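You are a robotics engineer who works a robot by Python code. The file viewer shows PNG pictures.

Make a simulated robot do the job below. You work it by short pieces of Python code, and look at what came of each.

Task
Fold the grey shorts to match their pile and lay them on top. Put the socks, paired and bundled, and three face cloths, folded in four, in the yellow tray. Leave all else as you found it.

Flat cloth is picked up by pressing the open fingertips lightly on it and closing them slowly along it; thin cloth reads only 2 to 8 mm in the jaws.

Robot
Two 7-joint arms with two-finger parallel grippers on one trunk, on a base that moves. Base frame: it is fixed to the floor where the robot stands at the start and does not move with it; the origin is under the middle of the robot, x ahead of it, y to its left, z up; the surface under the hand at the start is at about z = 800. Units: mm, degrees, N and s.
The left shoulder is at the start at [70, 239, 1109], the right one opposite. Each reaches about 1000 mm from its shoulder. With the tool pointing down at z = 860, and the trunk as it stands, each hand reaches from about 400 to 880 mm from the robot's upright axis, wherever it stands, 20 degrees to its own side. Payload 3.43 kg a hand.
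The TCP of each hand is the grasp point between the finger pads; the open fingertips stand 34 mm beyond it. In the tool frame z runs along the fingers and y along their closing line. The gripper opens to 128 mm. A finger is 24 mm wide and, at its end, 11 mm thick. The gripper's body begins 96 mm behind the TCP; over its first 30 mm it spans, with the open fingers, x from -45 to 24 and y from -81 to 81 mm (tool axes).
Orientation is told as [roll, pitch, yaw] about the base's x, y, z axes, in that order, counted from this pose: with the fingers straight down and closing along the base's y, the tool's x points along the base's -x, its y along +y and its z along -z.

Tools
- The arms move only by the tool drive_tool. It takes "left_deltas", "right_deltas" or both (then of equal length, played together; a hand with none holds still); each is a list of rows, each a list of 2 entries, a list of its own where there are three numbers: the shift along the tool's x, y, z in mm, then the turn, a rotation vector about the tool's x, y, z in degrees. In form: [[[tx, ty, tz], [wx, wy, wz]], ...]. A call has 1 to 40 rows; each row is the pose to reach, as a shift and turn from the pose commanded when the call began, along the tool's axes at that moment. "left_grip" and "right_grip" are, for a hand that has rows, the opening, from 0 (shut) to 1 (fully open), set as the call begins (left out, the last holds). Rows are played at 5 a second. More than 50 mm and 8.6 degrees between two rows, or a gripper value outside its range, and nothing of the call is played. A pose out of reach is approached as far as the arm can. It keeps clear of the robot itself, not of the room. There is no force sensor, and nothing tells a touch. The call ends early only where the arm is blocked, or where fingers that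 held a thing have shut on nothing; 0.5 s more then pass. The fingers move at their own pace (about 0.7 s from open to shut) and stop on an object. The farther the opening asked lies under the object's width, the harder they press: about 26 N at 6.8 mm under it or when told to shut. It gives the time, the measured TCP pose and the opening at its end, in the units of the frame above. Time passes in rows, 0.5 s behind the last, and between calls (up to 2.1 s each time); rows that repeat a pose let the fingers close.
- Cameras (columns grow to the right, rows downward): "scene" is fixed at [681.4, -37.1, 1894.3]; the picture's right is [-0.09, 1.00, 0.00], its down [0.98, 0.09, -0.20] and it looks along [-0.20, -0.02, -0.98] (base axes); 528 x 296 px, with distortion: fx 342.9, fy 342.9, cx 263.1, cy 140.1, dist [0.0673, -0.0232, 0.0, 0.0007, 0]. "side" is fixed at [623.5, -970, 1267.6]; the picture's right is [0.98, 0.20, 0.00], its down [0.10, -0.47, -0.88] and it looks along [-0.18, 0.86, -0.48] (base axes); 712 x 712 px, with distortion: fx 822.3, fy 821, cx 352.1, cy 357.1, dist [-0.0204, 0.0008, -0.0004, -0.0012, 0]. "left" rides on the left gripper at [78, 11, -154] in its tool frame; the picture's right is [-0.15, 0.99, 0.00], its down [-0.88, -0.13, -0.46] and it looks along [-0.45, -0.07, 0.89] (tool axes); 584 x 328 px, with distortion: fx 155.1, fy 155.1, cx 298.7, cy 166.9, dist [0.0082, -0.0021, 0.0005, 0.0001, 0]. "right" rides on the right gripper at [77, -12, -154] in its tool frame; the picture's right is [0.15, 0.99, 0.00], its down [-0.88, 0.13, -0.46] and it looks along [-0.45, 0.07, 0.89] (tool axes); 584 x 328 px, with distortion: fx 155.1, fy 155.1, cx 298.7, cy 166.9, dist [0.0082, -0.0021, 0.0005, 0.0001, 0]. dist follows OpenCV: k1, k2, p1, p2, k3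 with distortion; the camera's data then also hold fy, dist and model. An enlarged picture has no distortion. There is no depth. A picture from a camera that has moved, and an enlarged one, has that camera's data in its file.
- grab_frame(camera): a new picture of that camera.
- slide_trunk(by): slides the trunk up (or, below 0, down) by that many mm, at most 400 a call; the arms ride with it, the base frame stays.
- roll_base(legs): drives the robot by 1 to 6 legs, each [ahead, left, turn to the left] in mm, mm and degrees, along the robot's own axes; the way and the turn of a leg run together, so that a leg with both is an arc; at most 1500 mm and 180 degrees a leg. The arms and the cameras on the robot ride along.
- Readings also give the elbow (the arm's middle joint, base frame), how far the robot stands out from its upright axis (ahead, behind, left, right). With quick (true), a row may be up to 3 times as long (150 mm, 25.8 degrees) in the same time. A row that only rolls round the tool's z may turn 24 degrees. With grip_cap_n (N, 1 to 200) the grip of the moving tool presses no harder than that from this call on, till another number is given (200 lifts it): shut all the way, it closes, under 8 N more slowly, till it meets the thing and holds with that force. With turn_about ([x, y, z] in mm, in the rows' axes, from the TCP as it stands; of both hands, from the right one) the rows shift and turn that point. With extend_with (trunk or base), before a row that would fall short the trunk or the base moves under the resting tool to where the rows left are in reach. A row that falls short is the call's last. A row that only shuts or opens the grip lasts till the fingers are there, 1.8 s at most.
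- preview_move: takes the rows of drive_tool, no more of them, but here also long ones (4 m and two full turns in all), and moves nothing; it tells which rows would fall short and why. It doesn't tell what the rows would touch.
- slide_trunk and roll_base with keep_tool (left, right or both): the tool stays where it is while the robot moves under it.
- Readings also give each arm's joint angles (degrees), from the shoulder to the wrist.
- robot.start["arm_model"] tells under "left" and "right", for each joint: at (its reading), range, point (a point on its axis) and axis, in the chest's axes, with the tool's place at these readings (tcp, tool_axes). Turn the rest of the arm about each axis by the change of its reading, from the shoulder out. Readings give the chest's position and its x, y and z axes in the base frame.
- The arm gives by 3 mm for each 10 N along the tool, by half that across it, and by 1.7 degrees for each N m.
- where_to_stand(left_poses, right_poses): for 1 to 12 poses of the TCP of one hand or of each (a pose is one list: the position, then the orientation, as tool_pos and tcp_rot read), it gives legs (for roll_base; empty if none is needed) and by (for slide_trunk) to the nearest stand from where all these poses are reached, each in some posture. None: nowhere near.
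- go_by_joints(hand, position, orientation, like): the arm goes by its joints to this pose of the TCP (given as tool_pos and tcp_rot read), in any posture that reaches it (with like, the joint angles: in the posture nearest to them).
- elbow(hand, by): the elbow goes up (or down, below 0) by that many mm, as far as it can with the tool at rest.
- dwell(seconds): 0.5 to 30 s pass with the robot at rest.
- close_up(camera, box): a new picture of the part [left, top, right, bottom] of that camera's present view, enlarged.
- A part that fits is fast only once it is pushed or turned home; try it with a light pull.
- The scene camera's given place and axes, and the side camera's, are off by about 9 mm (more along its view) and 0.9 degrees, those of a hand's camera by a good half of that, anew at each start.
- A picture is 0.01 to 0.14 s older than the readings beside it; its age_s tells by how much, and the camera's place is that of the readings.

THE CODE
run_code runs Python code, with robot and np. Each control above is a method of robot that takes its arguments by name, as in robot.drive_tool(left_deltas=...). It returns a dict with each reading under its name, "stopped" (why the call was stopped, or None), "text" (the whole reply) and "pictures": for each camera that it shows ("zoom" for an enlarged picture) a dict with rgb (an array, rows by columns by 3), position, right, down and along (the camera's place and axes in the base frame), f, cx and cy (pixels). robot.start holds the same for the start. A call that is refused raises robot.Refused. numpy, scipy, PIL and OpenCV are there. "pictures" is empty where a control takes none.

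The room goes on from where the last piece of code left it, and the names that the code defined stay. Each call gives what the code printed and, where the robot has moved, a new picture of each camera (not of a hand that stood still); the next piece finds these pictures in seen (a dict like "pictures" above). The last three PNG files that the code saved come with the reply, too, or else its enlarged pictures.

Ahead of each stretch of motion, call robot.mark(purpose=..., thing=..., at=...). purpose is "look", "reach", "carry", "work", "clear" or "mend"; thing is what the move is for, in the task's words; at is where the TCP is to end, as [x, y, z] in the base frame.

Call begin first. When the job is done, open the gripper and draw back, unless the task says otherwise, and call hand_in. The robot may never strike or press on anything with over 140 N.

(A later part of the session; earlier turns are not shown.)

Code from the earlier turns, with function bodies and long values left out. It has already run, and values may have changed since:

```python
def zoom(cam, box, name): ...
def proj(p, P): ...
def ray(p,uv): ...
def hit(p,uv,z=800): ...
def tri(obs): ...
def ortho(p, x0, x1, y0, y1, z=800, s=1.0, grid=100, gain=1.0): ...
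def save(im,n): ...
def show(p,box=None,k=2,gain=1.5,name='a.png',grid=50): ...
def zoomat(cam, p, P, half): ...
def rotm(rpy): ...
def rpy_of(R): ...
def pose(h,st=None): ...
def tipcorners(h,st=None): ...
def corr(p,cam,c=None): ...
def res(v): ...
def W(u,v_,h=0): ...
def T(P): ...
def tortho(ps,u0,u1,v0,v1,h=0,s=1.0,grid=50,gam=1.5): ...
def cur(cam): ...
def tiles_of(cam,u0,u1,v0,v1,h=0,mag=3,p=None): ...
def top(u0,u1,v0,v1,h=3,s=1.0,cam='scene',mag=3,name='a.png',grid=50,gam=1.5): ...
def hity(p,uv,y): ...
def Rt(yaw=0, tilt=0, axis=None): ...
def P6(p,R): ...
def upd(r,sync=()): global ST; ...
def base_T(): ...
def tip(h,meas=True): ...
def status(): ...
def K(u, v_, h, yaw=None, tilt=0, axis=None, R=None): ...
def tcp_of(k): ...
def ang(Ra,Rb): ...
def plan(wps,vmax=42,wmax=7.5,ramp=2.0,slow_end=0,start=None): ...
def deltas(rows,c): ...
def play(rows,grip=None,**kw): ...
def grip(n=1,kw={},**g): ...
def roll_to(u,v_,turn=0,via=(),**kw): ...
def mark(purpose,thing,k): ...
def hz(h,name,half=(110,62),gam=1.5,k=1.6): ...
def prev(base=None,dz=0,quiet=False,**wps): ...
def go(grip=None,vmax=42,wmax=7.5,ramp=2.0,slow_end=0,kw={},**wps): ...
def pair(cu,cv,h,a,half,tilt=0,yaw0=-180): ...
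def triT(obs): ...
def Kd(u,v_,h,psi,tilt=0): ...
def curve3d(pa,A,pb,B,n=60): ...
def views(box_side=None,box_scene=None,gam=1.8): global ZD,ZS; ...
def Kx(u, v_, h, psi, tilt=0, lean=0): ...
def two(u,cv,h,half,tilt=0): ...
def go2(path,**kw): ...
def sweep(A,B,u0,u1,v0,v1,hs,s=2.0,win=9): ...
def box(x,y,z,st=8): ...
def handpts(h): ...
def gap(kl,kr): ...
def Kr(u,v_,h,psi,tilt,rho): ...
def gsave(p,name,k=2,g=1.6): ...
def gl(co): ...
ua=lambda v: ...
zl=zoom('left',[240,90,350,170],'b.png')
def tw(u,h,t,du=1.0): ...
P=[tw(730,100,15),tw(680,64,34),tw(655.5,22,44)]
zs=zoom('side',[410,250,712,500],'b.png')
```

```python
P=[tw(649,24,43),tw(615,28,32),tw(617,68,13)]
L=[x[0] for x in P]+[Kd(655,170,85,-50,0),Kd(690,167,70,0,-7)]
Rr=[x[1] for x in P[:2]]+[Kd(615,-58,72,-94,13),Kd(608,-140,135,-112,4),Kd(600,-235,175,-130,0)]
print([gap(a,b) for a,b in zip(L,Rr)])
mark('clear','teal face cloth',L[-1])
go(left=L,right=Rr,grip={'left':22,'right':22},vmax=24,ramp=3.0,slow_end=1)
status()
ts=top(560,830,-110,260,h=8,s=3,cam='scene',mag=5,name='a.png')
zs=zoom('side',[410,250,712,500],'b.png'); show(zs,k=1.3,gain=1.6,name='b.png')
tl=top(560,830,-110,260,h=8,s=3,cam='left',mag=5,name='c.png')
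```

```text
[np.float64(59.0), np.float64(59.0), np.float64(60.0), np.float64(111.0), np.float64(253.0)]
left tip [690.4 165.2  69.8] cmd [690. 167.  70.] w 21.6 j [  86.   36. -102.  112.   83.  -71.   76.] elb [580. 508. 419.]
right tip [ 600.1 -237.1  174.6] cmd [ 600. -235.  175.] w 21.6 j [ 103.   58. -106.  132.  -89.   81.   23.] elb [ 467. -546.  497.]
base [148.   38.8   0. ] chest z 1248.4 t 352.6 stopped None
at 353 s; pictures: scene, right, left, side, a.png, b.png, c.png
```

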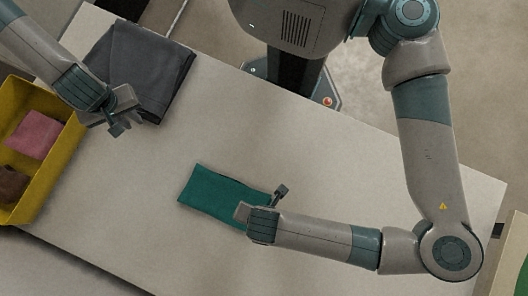

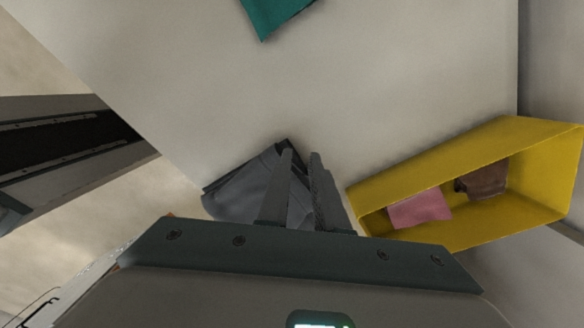

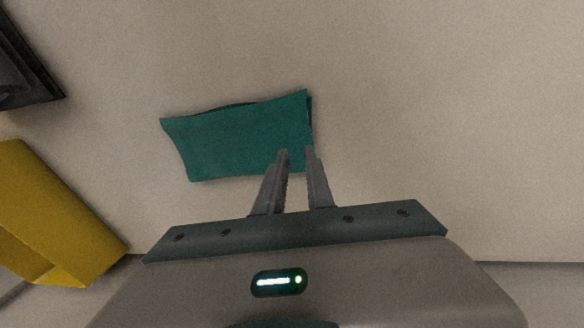

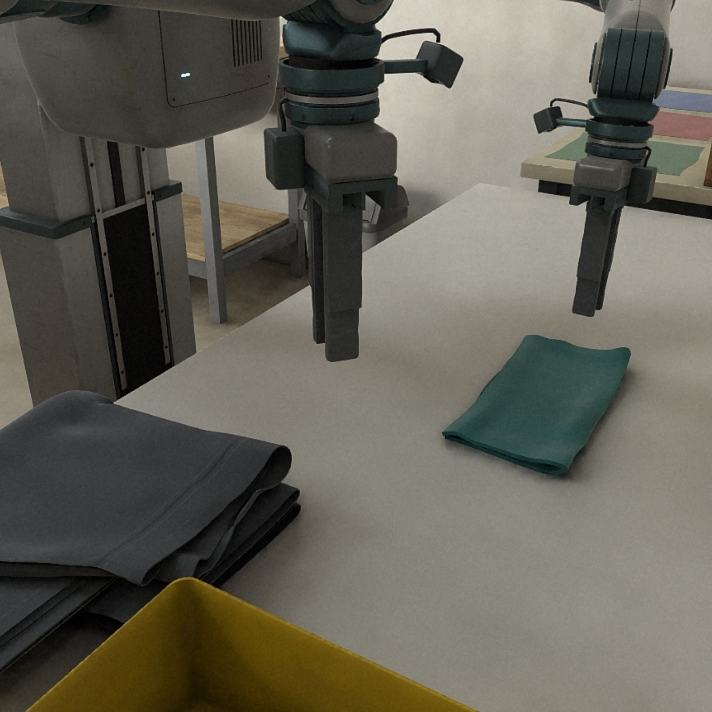

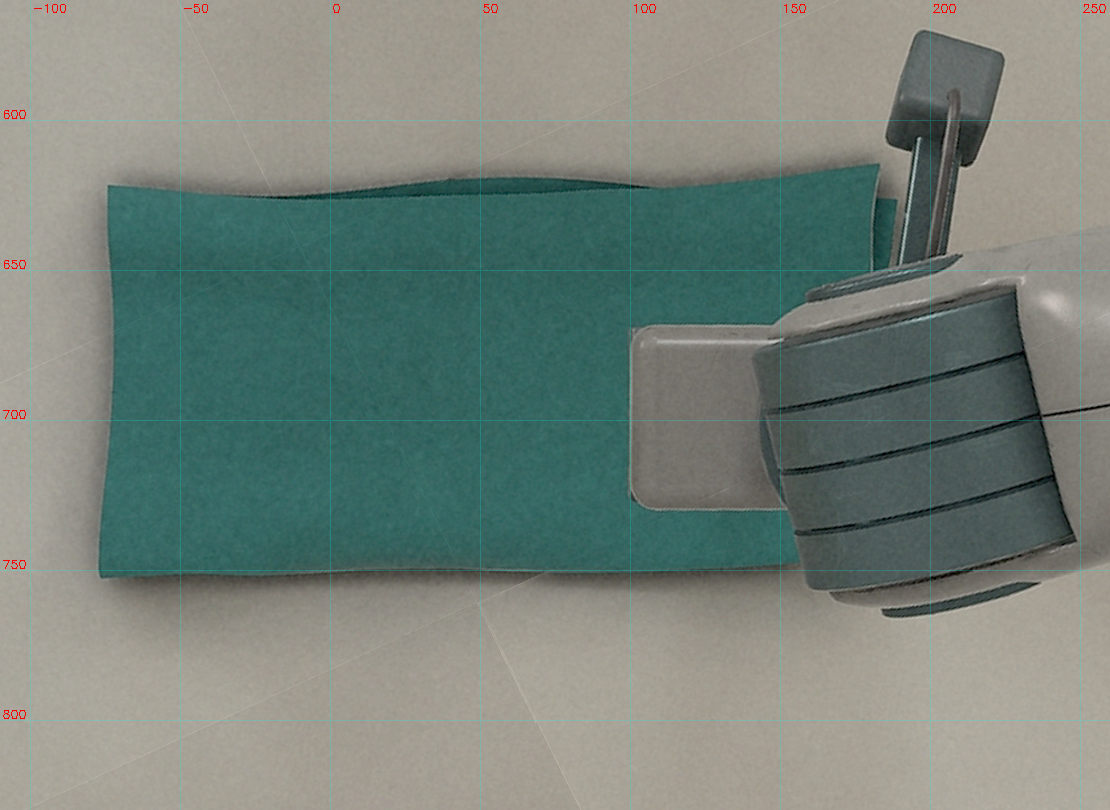

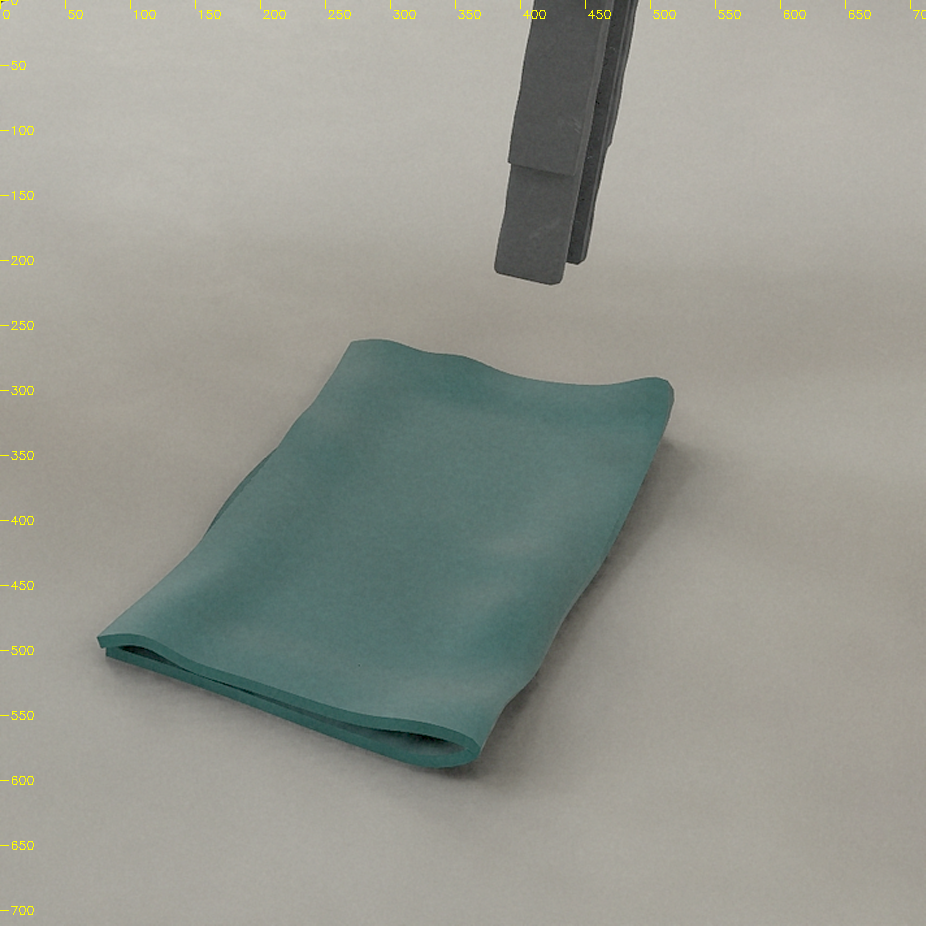

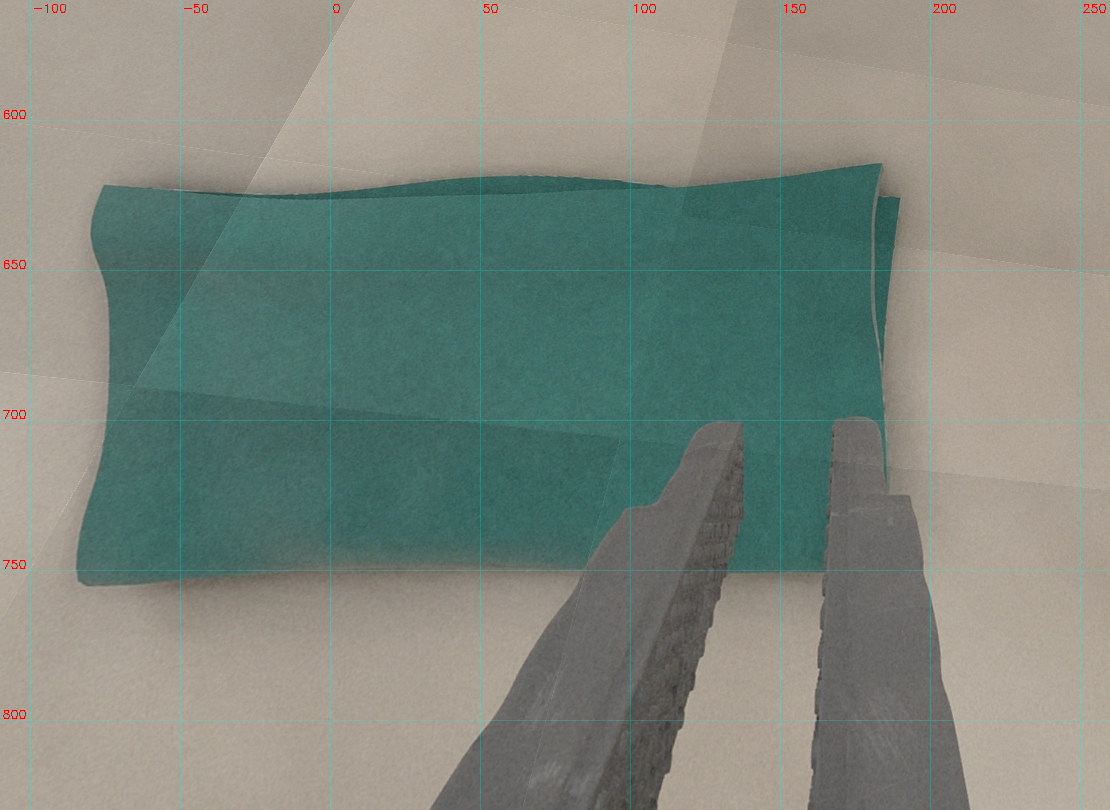

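```python
kr=Kd(590,-368,195,-150)
L=[Kd(686,166,40,0,-7),Kd(684,165.5,3,0,-7)]
Rr=[Kd(595,-305,187,-141),kr]
mark('reach','teal face cloth',L[-1])
go(left=L,right=Rr,grip={'left':50},vmax=30,slow_end=1)
hz('left','a.png')
grip(5,left=0,kw={'grip_cap_n':22})
status()
hz('left','b.png')
ts=top(560,830,-110,260,h=8,s=3,cam='scene',mag=5,name='c.png')
```

```text
left tip [685.4 162.3   7.4] cmd [684.  165.5   3. ] w 12.4 j [  80.   35. -104.  109.   77.  -67.   76.] elb [577. 503. 377.]
right tip [ 589.8 -369.6  193.8] cmd [ 590. -368.  195.] w 21.6 j [ 106.   77. -106.  127.  -87.   87.   20.] elb [ 347. -608.  478.]
base [148.   38.8   0. ] chest z 1248.1 t 357.3 stopped None
at 357 s; pictures: scene, right, left, side, a.png, b.png, c.png
```

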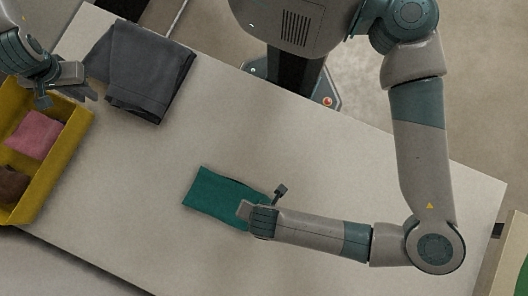

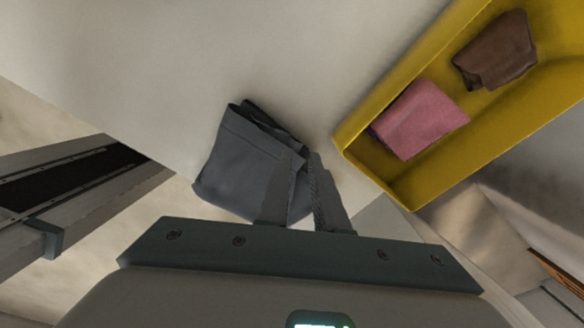

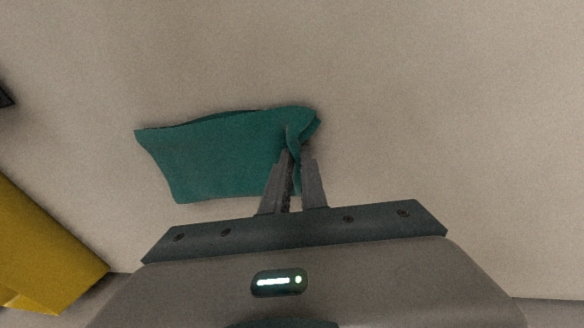

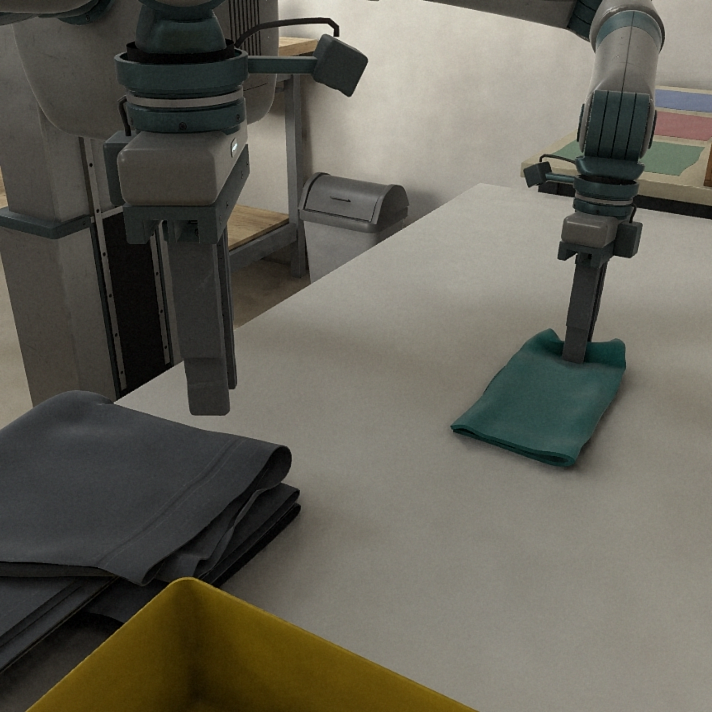

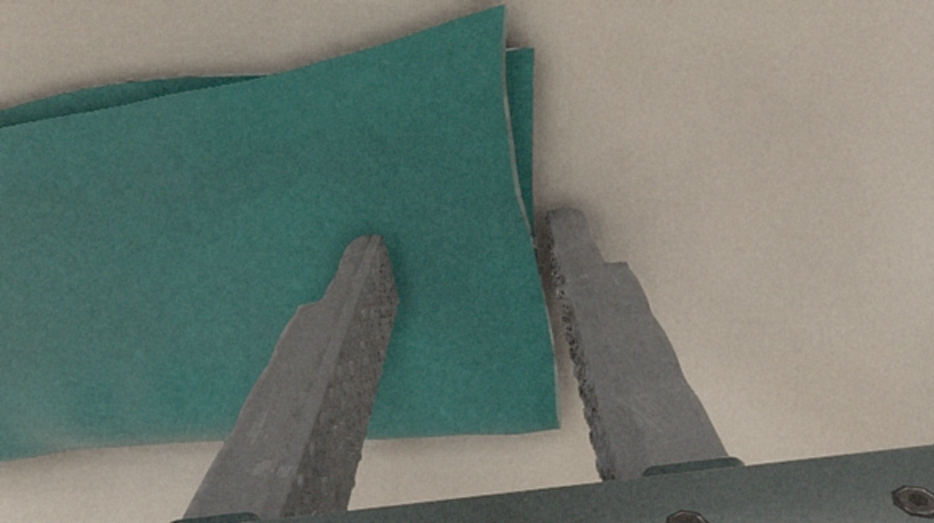

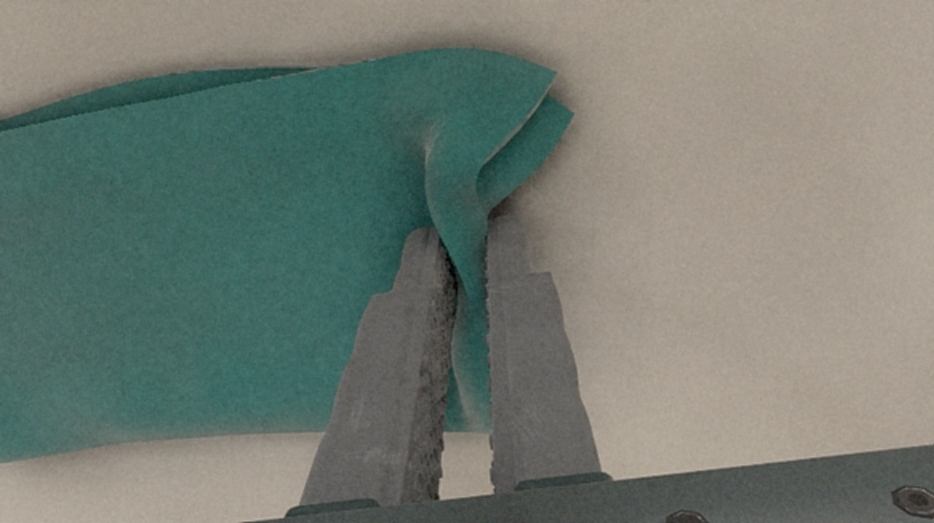

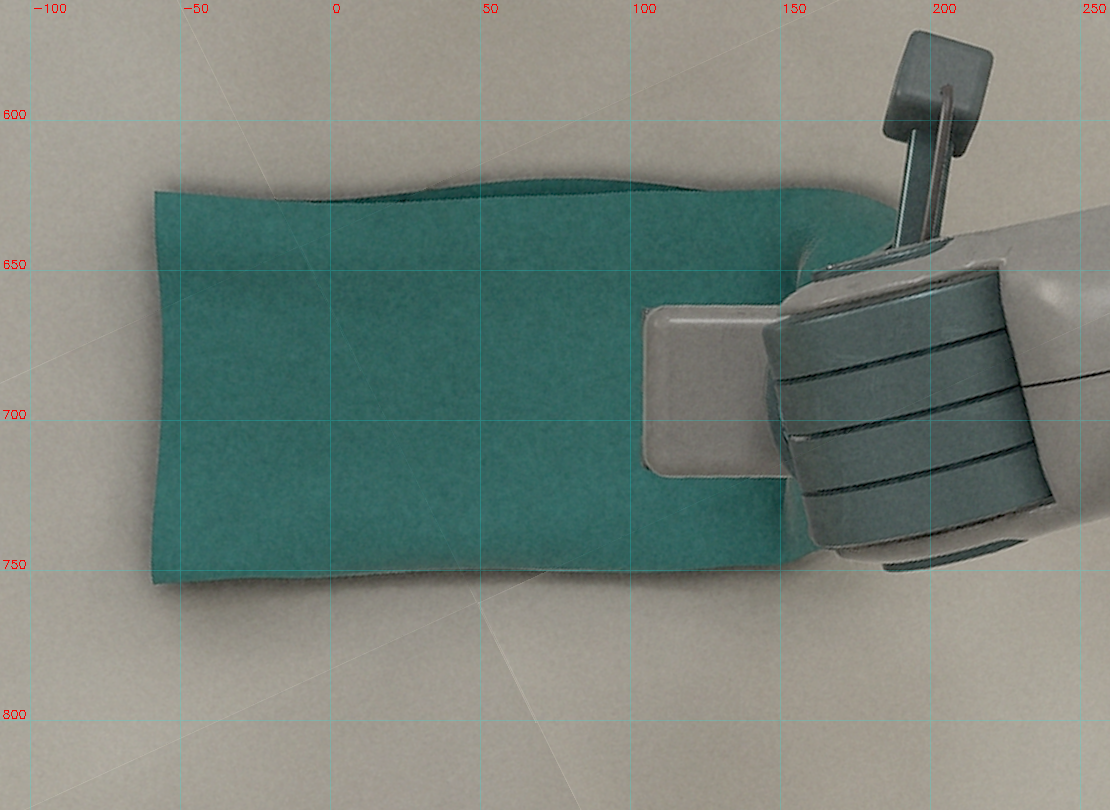

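```python
RE=-57
ua=lambda v:687-(v-RE)*0.012
for tt in (44,41,38):
    L=[Kd(ua(RE+d),RE+d,h,0,t) for d,h,t in[(210,40,-2),(149,97,14),(111,100,21),(62,67,tt-9),(41,29,tt)]]
    L2=[Kd(ua(RE+36),RE+36,30,0,tt-2),Kd(ua(RE-4),RE-4,32,0,tt-14),Kd(ua(RE-6),RE-6,75,0,12)]
    if prev(left=L+L2,quiet=True): break
print(tt,[gap(k,kr) for k in L[-2:]+L2])
mark('work','teal face cloth',L[-1])
go(left=L,vmax=26,slow_end=1)
status()
ts=top(580,800,-120,160,h=12,s=3.5,cam='scene',mag=5,name='a.png')
zs=zoom('side',[420,310,660,500],'b.png'); show(zs,k=1.3,gain=1.6,name='b.png')
tl=top(580,800,-120,160,h=12,s=3.5,cam='left',mag=5,name='c.png')
```

```text
44 [np.float64(82.0), np.float64(61.0), np.float64(62.0), np.float64(68.0), np.float64(93.0)]
left tip [686.8 -17.6  28.6] cmd [686.5 -16.   29. ] w 8.5 j [  80.  -22. -119.   56.   88. -108.   80.] elb [595.  91. 368.]
right tip [ 590.1 -369.6  193.8] cmd [ 590. -368.  195.] w 21.6 j [ 106.   76. -106.  128.  -87.   88.   20.] elb [ 348. -607.  479.]
base [148.   38.8   0. ] chest z 1247.8 t 361.3 stopped None
at 361 s; pictures: scene, left, side, a.png, b.png, c.png
```

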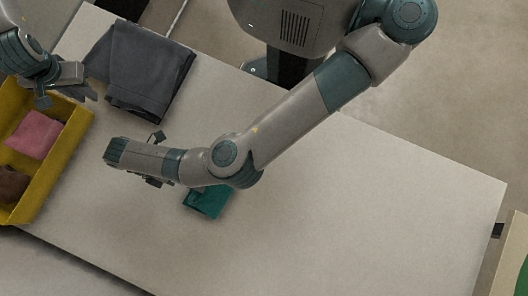

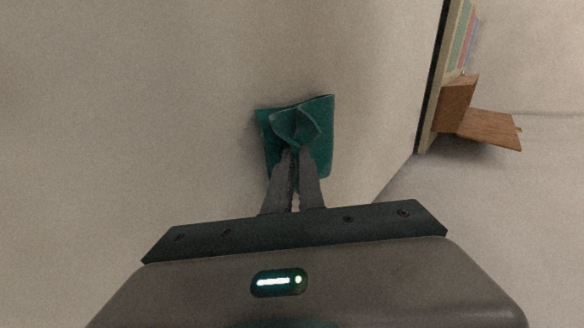

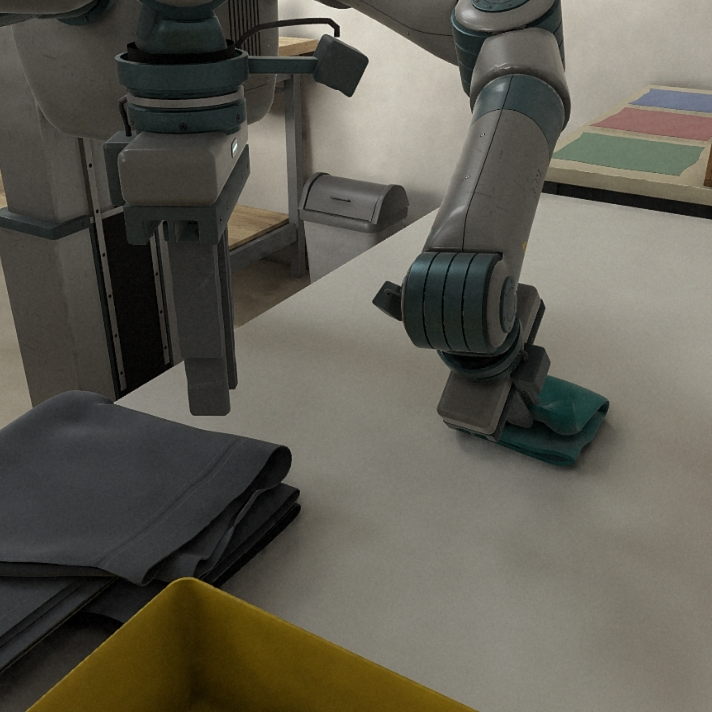

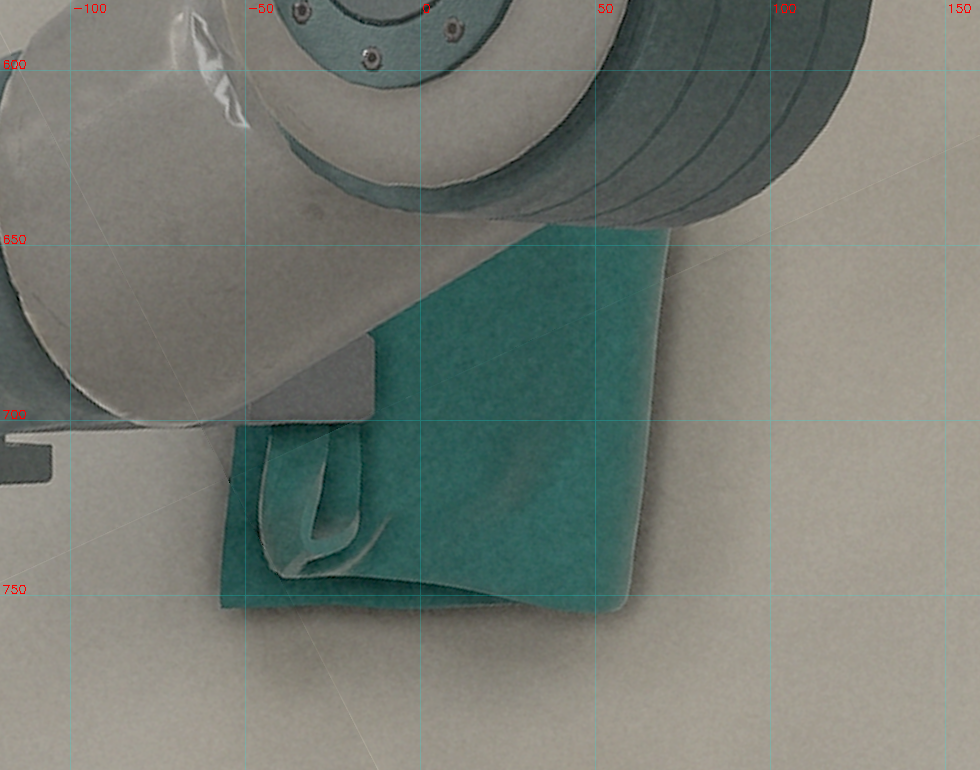

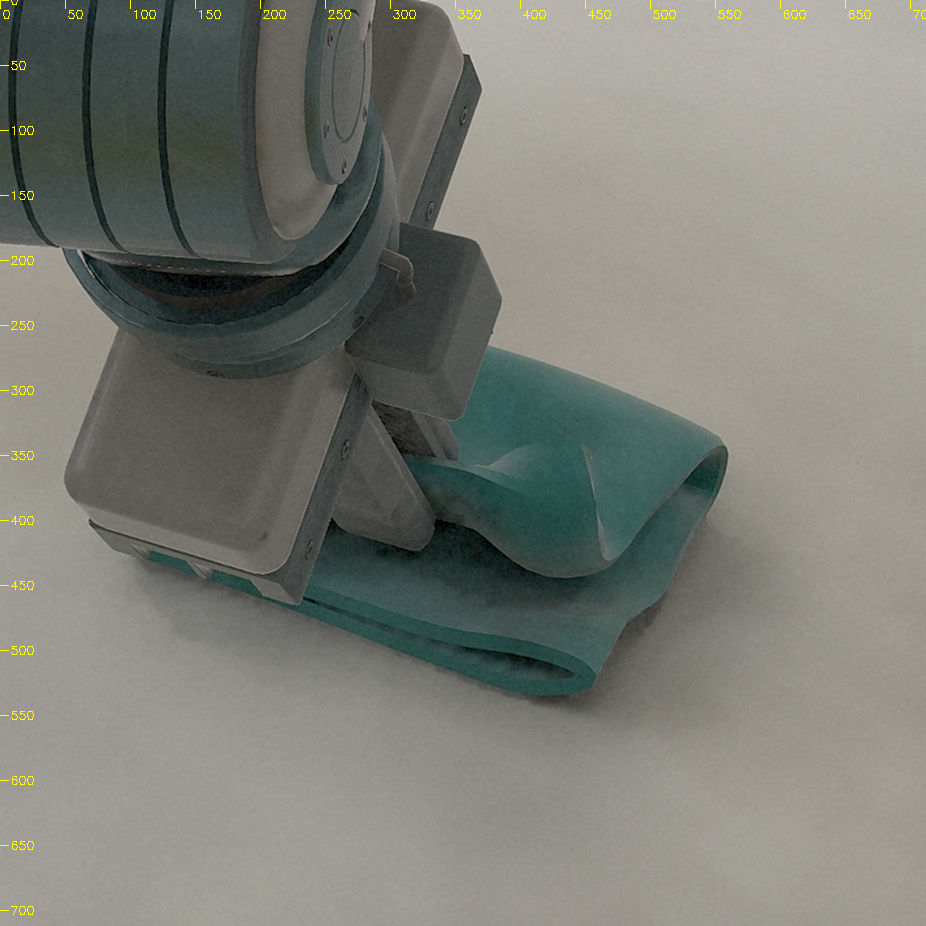

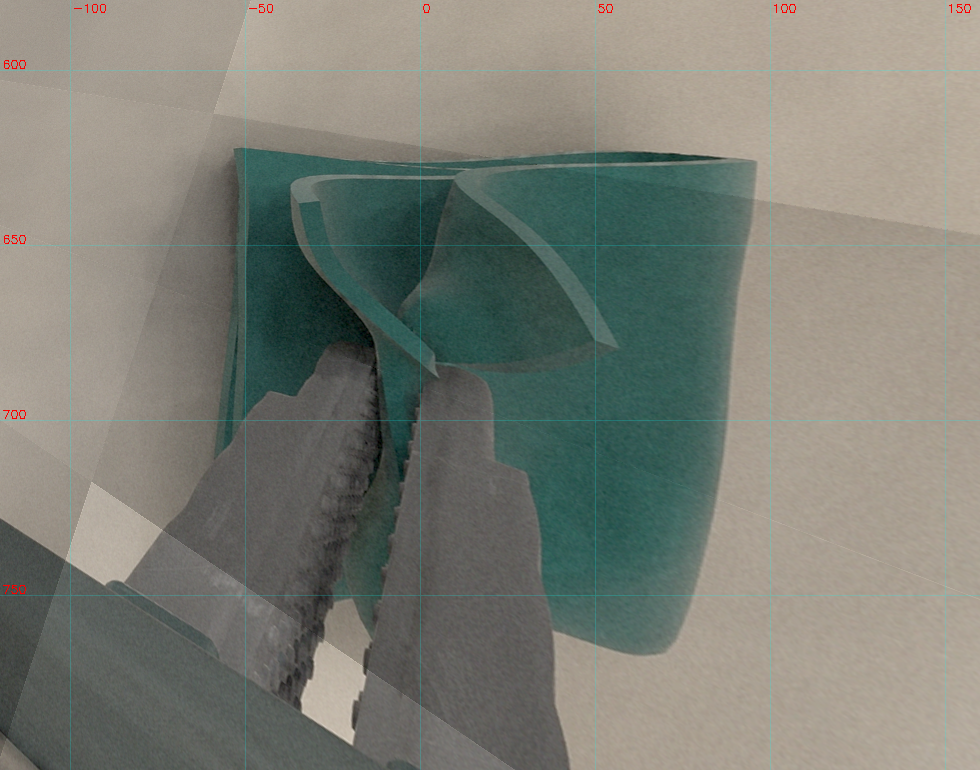

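```python
mark('clear','teal face cloth',L2[-1])
go(left=L2,grip={'left':26},vmax=20,ramp=3.0)
status()
zs=zoom('side',[420,310,660,500],'b.png'); show(zs,k=1.3,gain=1.6,name='b.png')
tl=top(580,800,-120,160,h=14,s=3.5,cam='left',mag=5,name='c.png')
```

```text
left tip [686.8 -64.7  74.7] cmd [687.1 -63.   75. ] w 25.5 j [  87.   -6. -104.   82.   89.  -88.   88.] elb [640. 206. 424.]
right tip [ 590.4 -369.3  194.3] cmd [ 590. -368.  195.] w 21.6 j [ 106.   77. -106.  128.  -87.   87.   20.] elb [ 348. -607.  479.]
base [148.   38.8   0. ] chest z 1248.6 t 363.6 stopped None
at 364 s; pictures: scene, left, side, b.png, c.png
```

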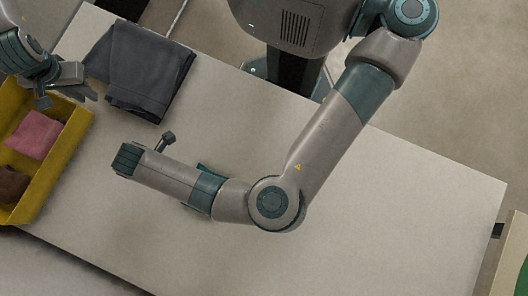

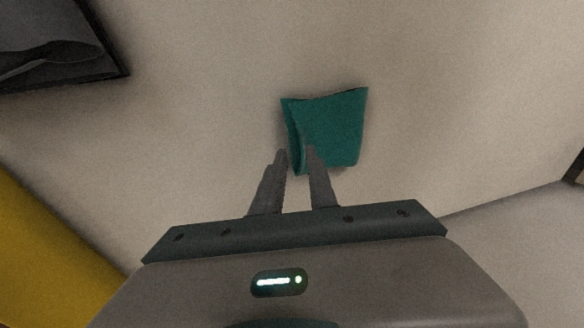

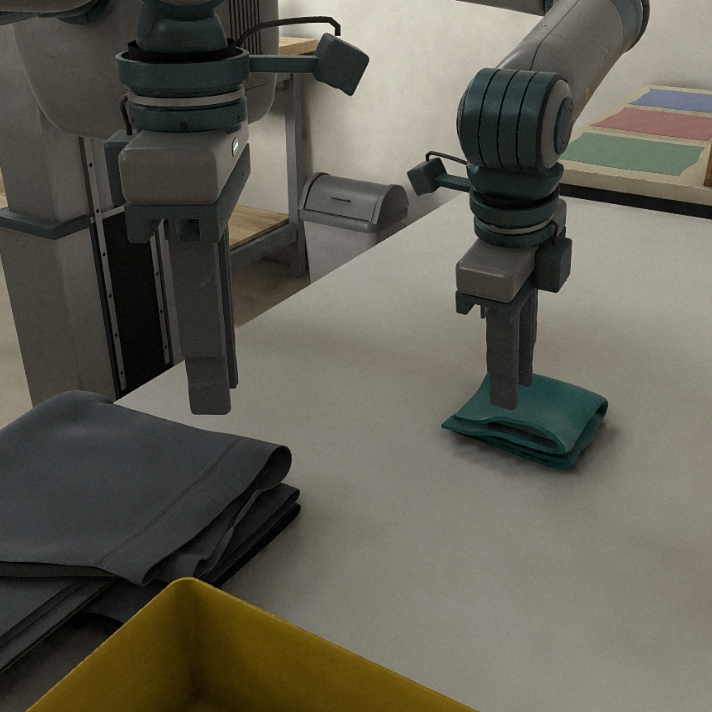

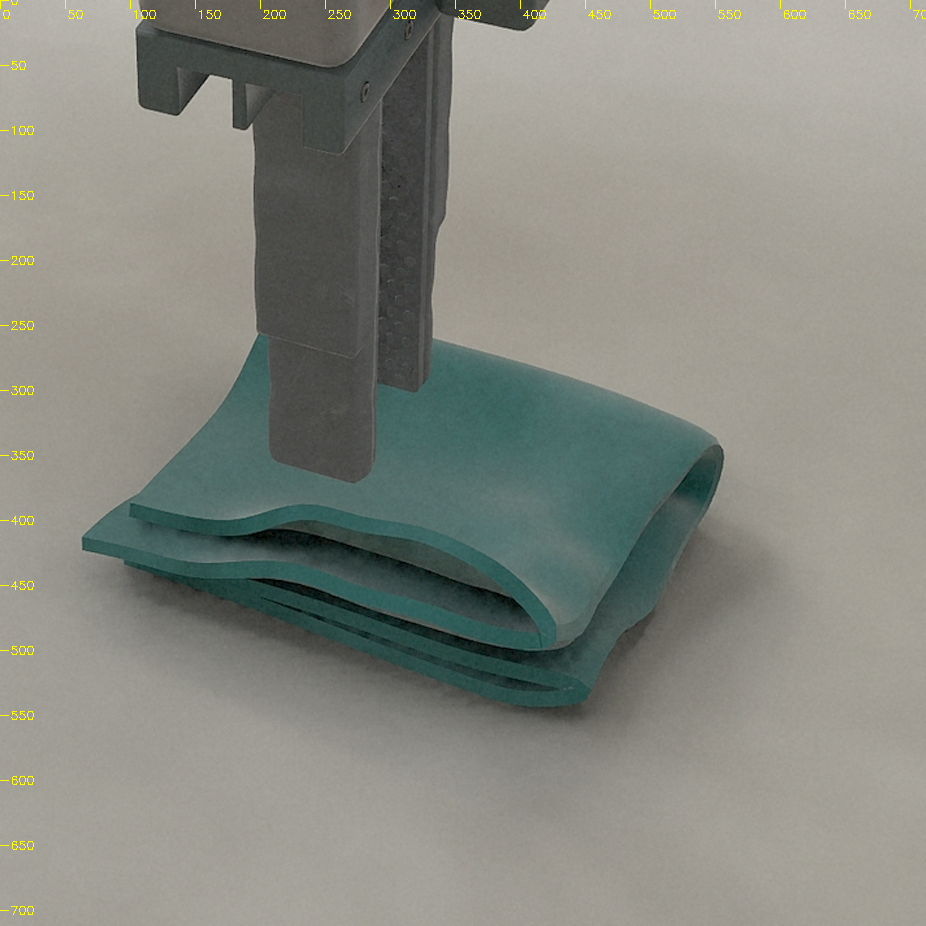

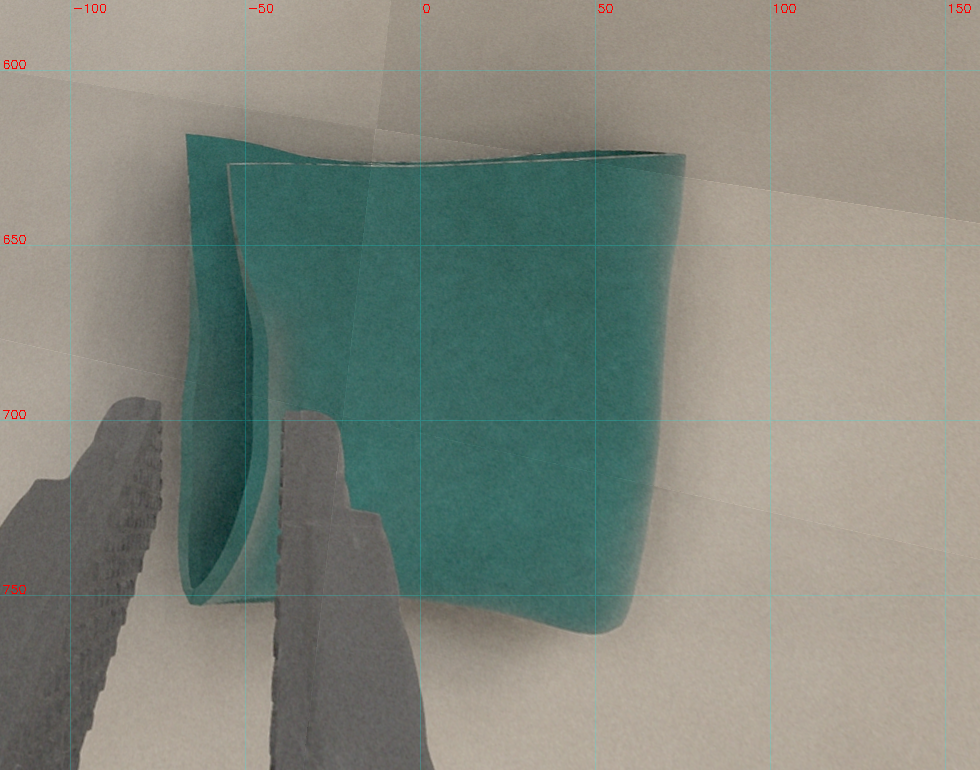

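```python
L=[Kd(684,10,125,0,4),Kd(665,170,170,0,0),Kd(630,290,195,0,0),Kd(600,340,200,0,0)]
Rr=[Kd(596,-350,193,-153),Kd(628,-225,170,-165,3),Kd(670,-48,110,-177,8),Kd(687,40,58,-182,10)]
print([gap(a,b) for a,b in zip(L,Rr)])
mark('reach','teal face cloth',Kd(687,43,6,-182,10))
go(left=L,right=Rr,grip={'right':52},vmax=42,slow_end=1)
status()
tr=top(580,800,-120,160,h=20,s=3.5,cam='right',mag=5,name='a.png')
```

```text
[np.float64(192.0), np.float64(220.0), np.float64(153.0), np.float64(100.0)]
left tip [600.1 338.5 200.3] cmd [600. 340. 200.] w 25.5 j [100.  61. -98. 132.  94. -88.  70.] elb [449. 640. 487.]
right tip [687.4  38.4  58.1] cmd [687.  40.  58.] w 51.6 j [  89.    9. -108.   98.  -94.   82.   91.] elb [ 646. -235.  433.]
base [148.   38.8   0. ] chest z 1248.2 t 368.1 stopped None
at 368 s; pictures: scene, right, left, side, a.png
```

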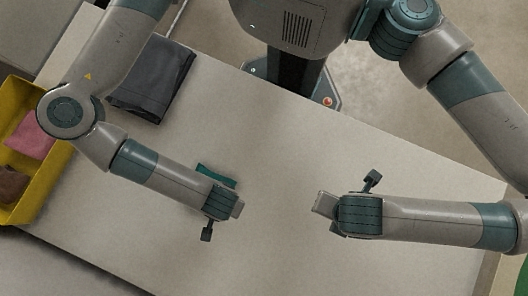

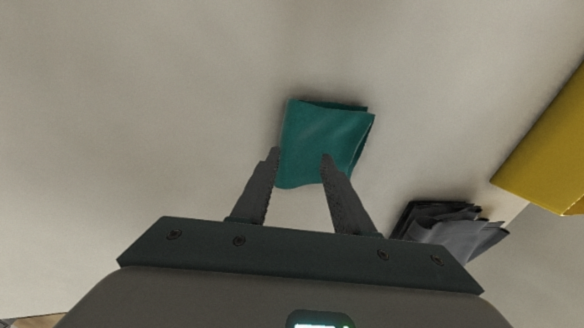

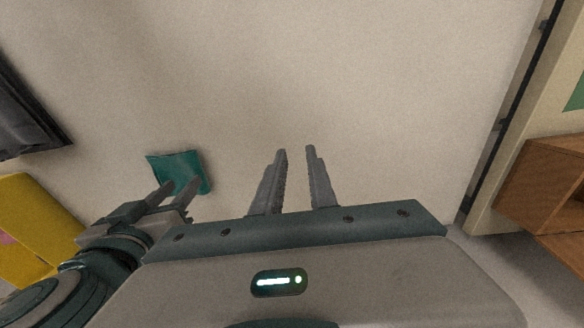

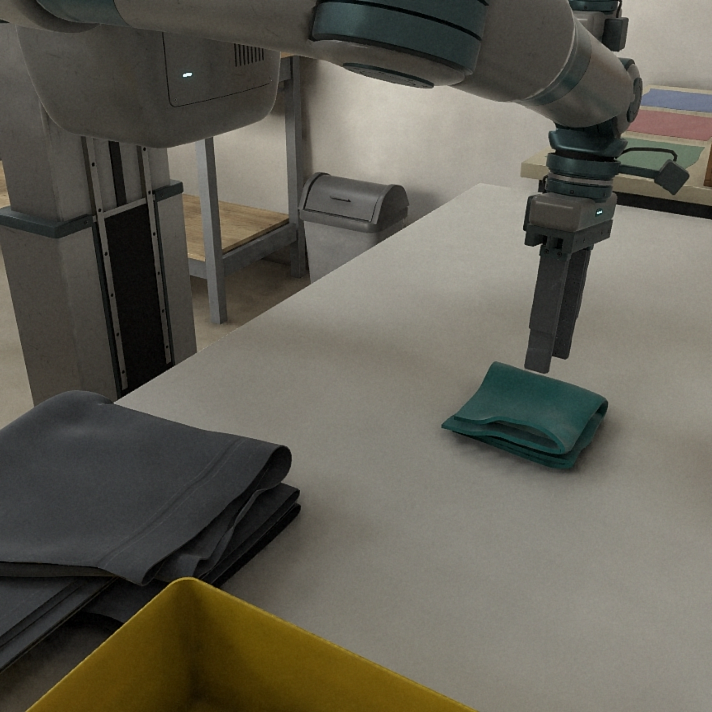

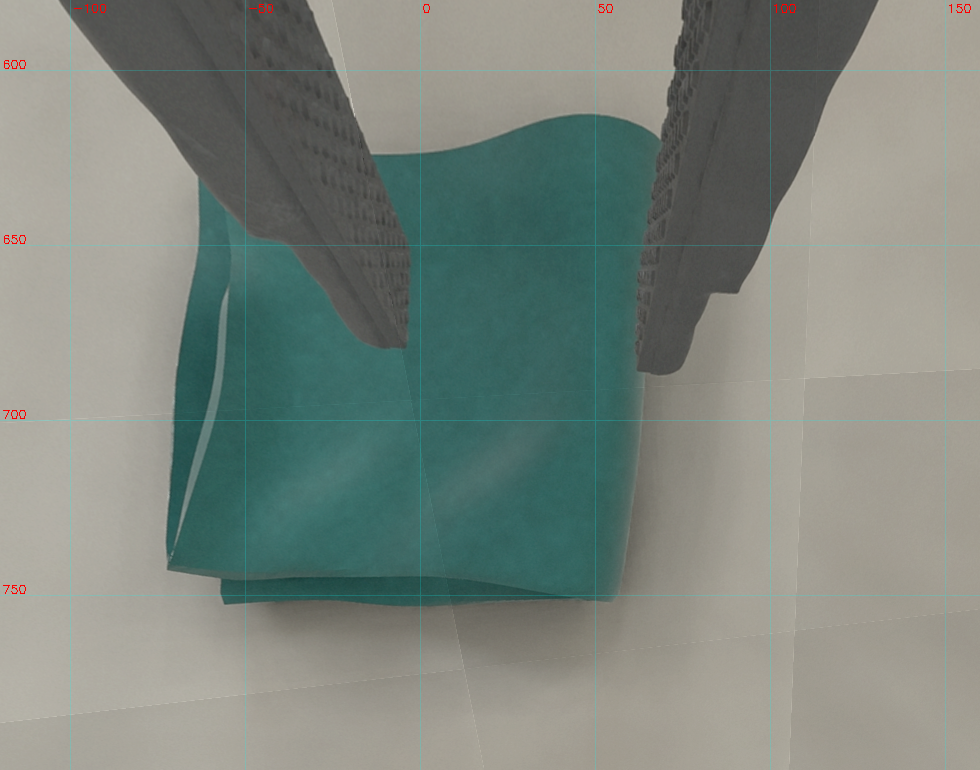

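```python
go(right=[Kd(686.5,47,30,-183,10),Kd(686,45,6.5,-183,10)],vmax=16,slow_end=1)
hz('right','a.png')
grip(5,right=0,kw={'grip_cap_n':22})
status()
hz('right','c.png')
zs=zoom('side',[420,310,660,500],'b.png'); show(zs,k=1.3,gain=1.6,name='b.png')
```

```text
left tip [599.9 338.4 200.5] cmd [600. 340. 200.] w 25.5 j [100.  61. -98. 131.  94. -88.  70.] elb [450. 639. 487.]
right tip [687.8  44.8  12.2] cmd [686.   45.    6.5] w 12.4 j [  85.    8. -110.   94.  -97.   79.   91.] elb [ 645. -224.  401.]
base [148.   38.8   0. ] chest z 1248.2 t 372.4 stopped None
at 372 s; pictures: scene, right, side, a.png, c.png, b.png
```

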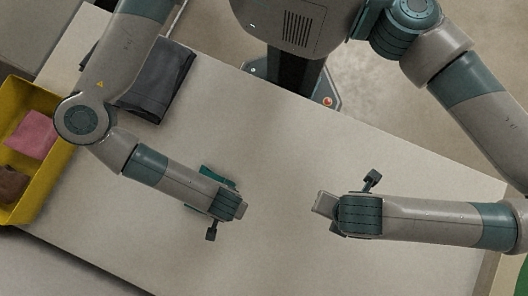

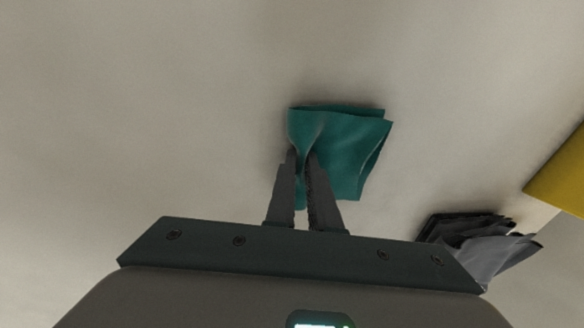

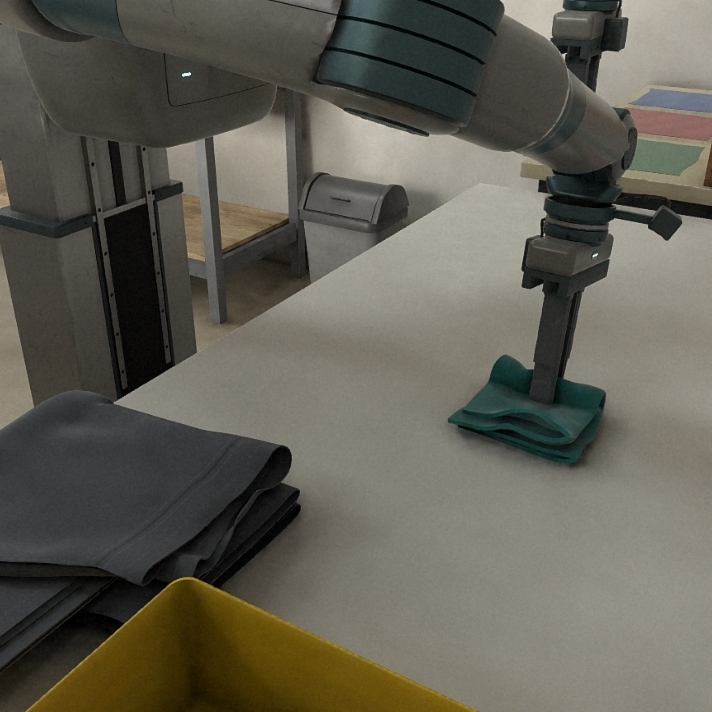

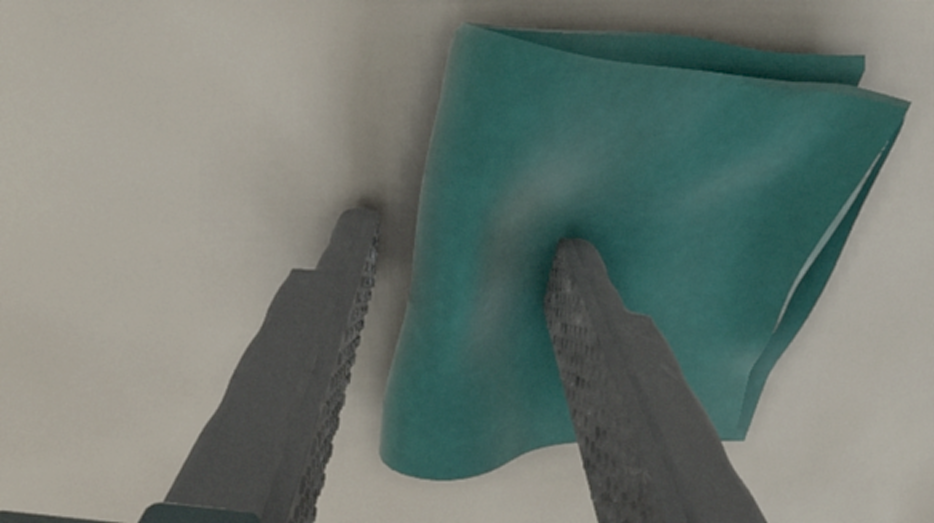

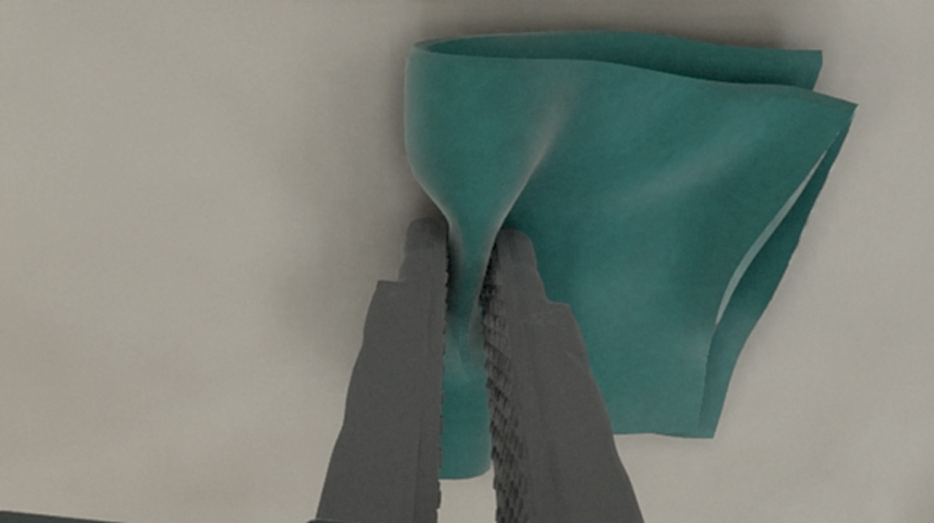

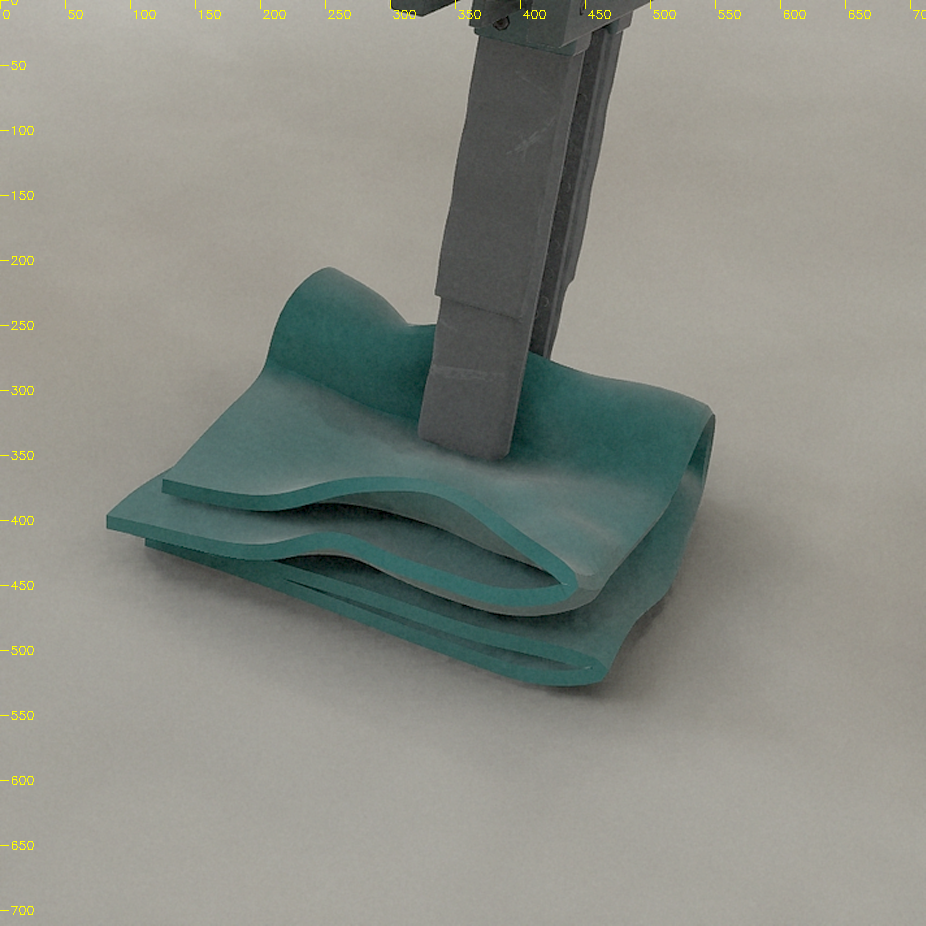

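```python
Rr=[Kd(686,30,55,-183,10),Kd(690,-15,140,-183,10),Kd(706,-170,240,-182,12),Kd(735,-430,256,-181,12),Kd(743,-585,245,-181,12),Kd(743,-603,212,-181,12)]
mark('carry','teal face cloth',Kd(743,-515,85,-180,23))
go(right=Rr,vmax=38,slow_end=1)
status()
tr=top(620,880,-690,-430,h=62,s=3.5,cam='right',mag=5,name='a.png')
zc=zoom('scene',[0,70,100,170],'b.png'); gsave(zc,'b.png',2,1.5)
```

```text
left tip [600.4 336.7 200.8] cmd [600. 340. 200.] w 25.5 j [100.  61. -98. 131.  94. -87.  70.] elb [449. 640. 487.]
right tip [ 742.8 -606.2  210.6] cmd [ 743. -603.  212.] w 10.0 j [ 105.   68. -108.   80.  -96.   90.   13.] elb [ 403. -584.  491.]
base [148.   38.8   0. ] chest z 1248.4 t 378.0 stopped None
at 379 s; pictures: scene, right, side, a.png, b.png
```

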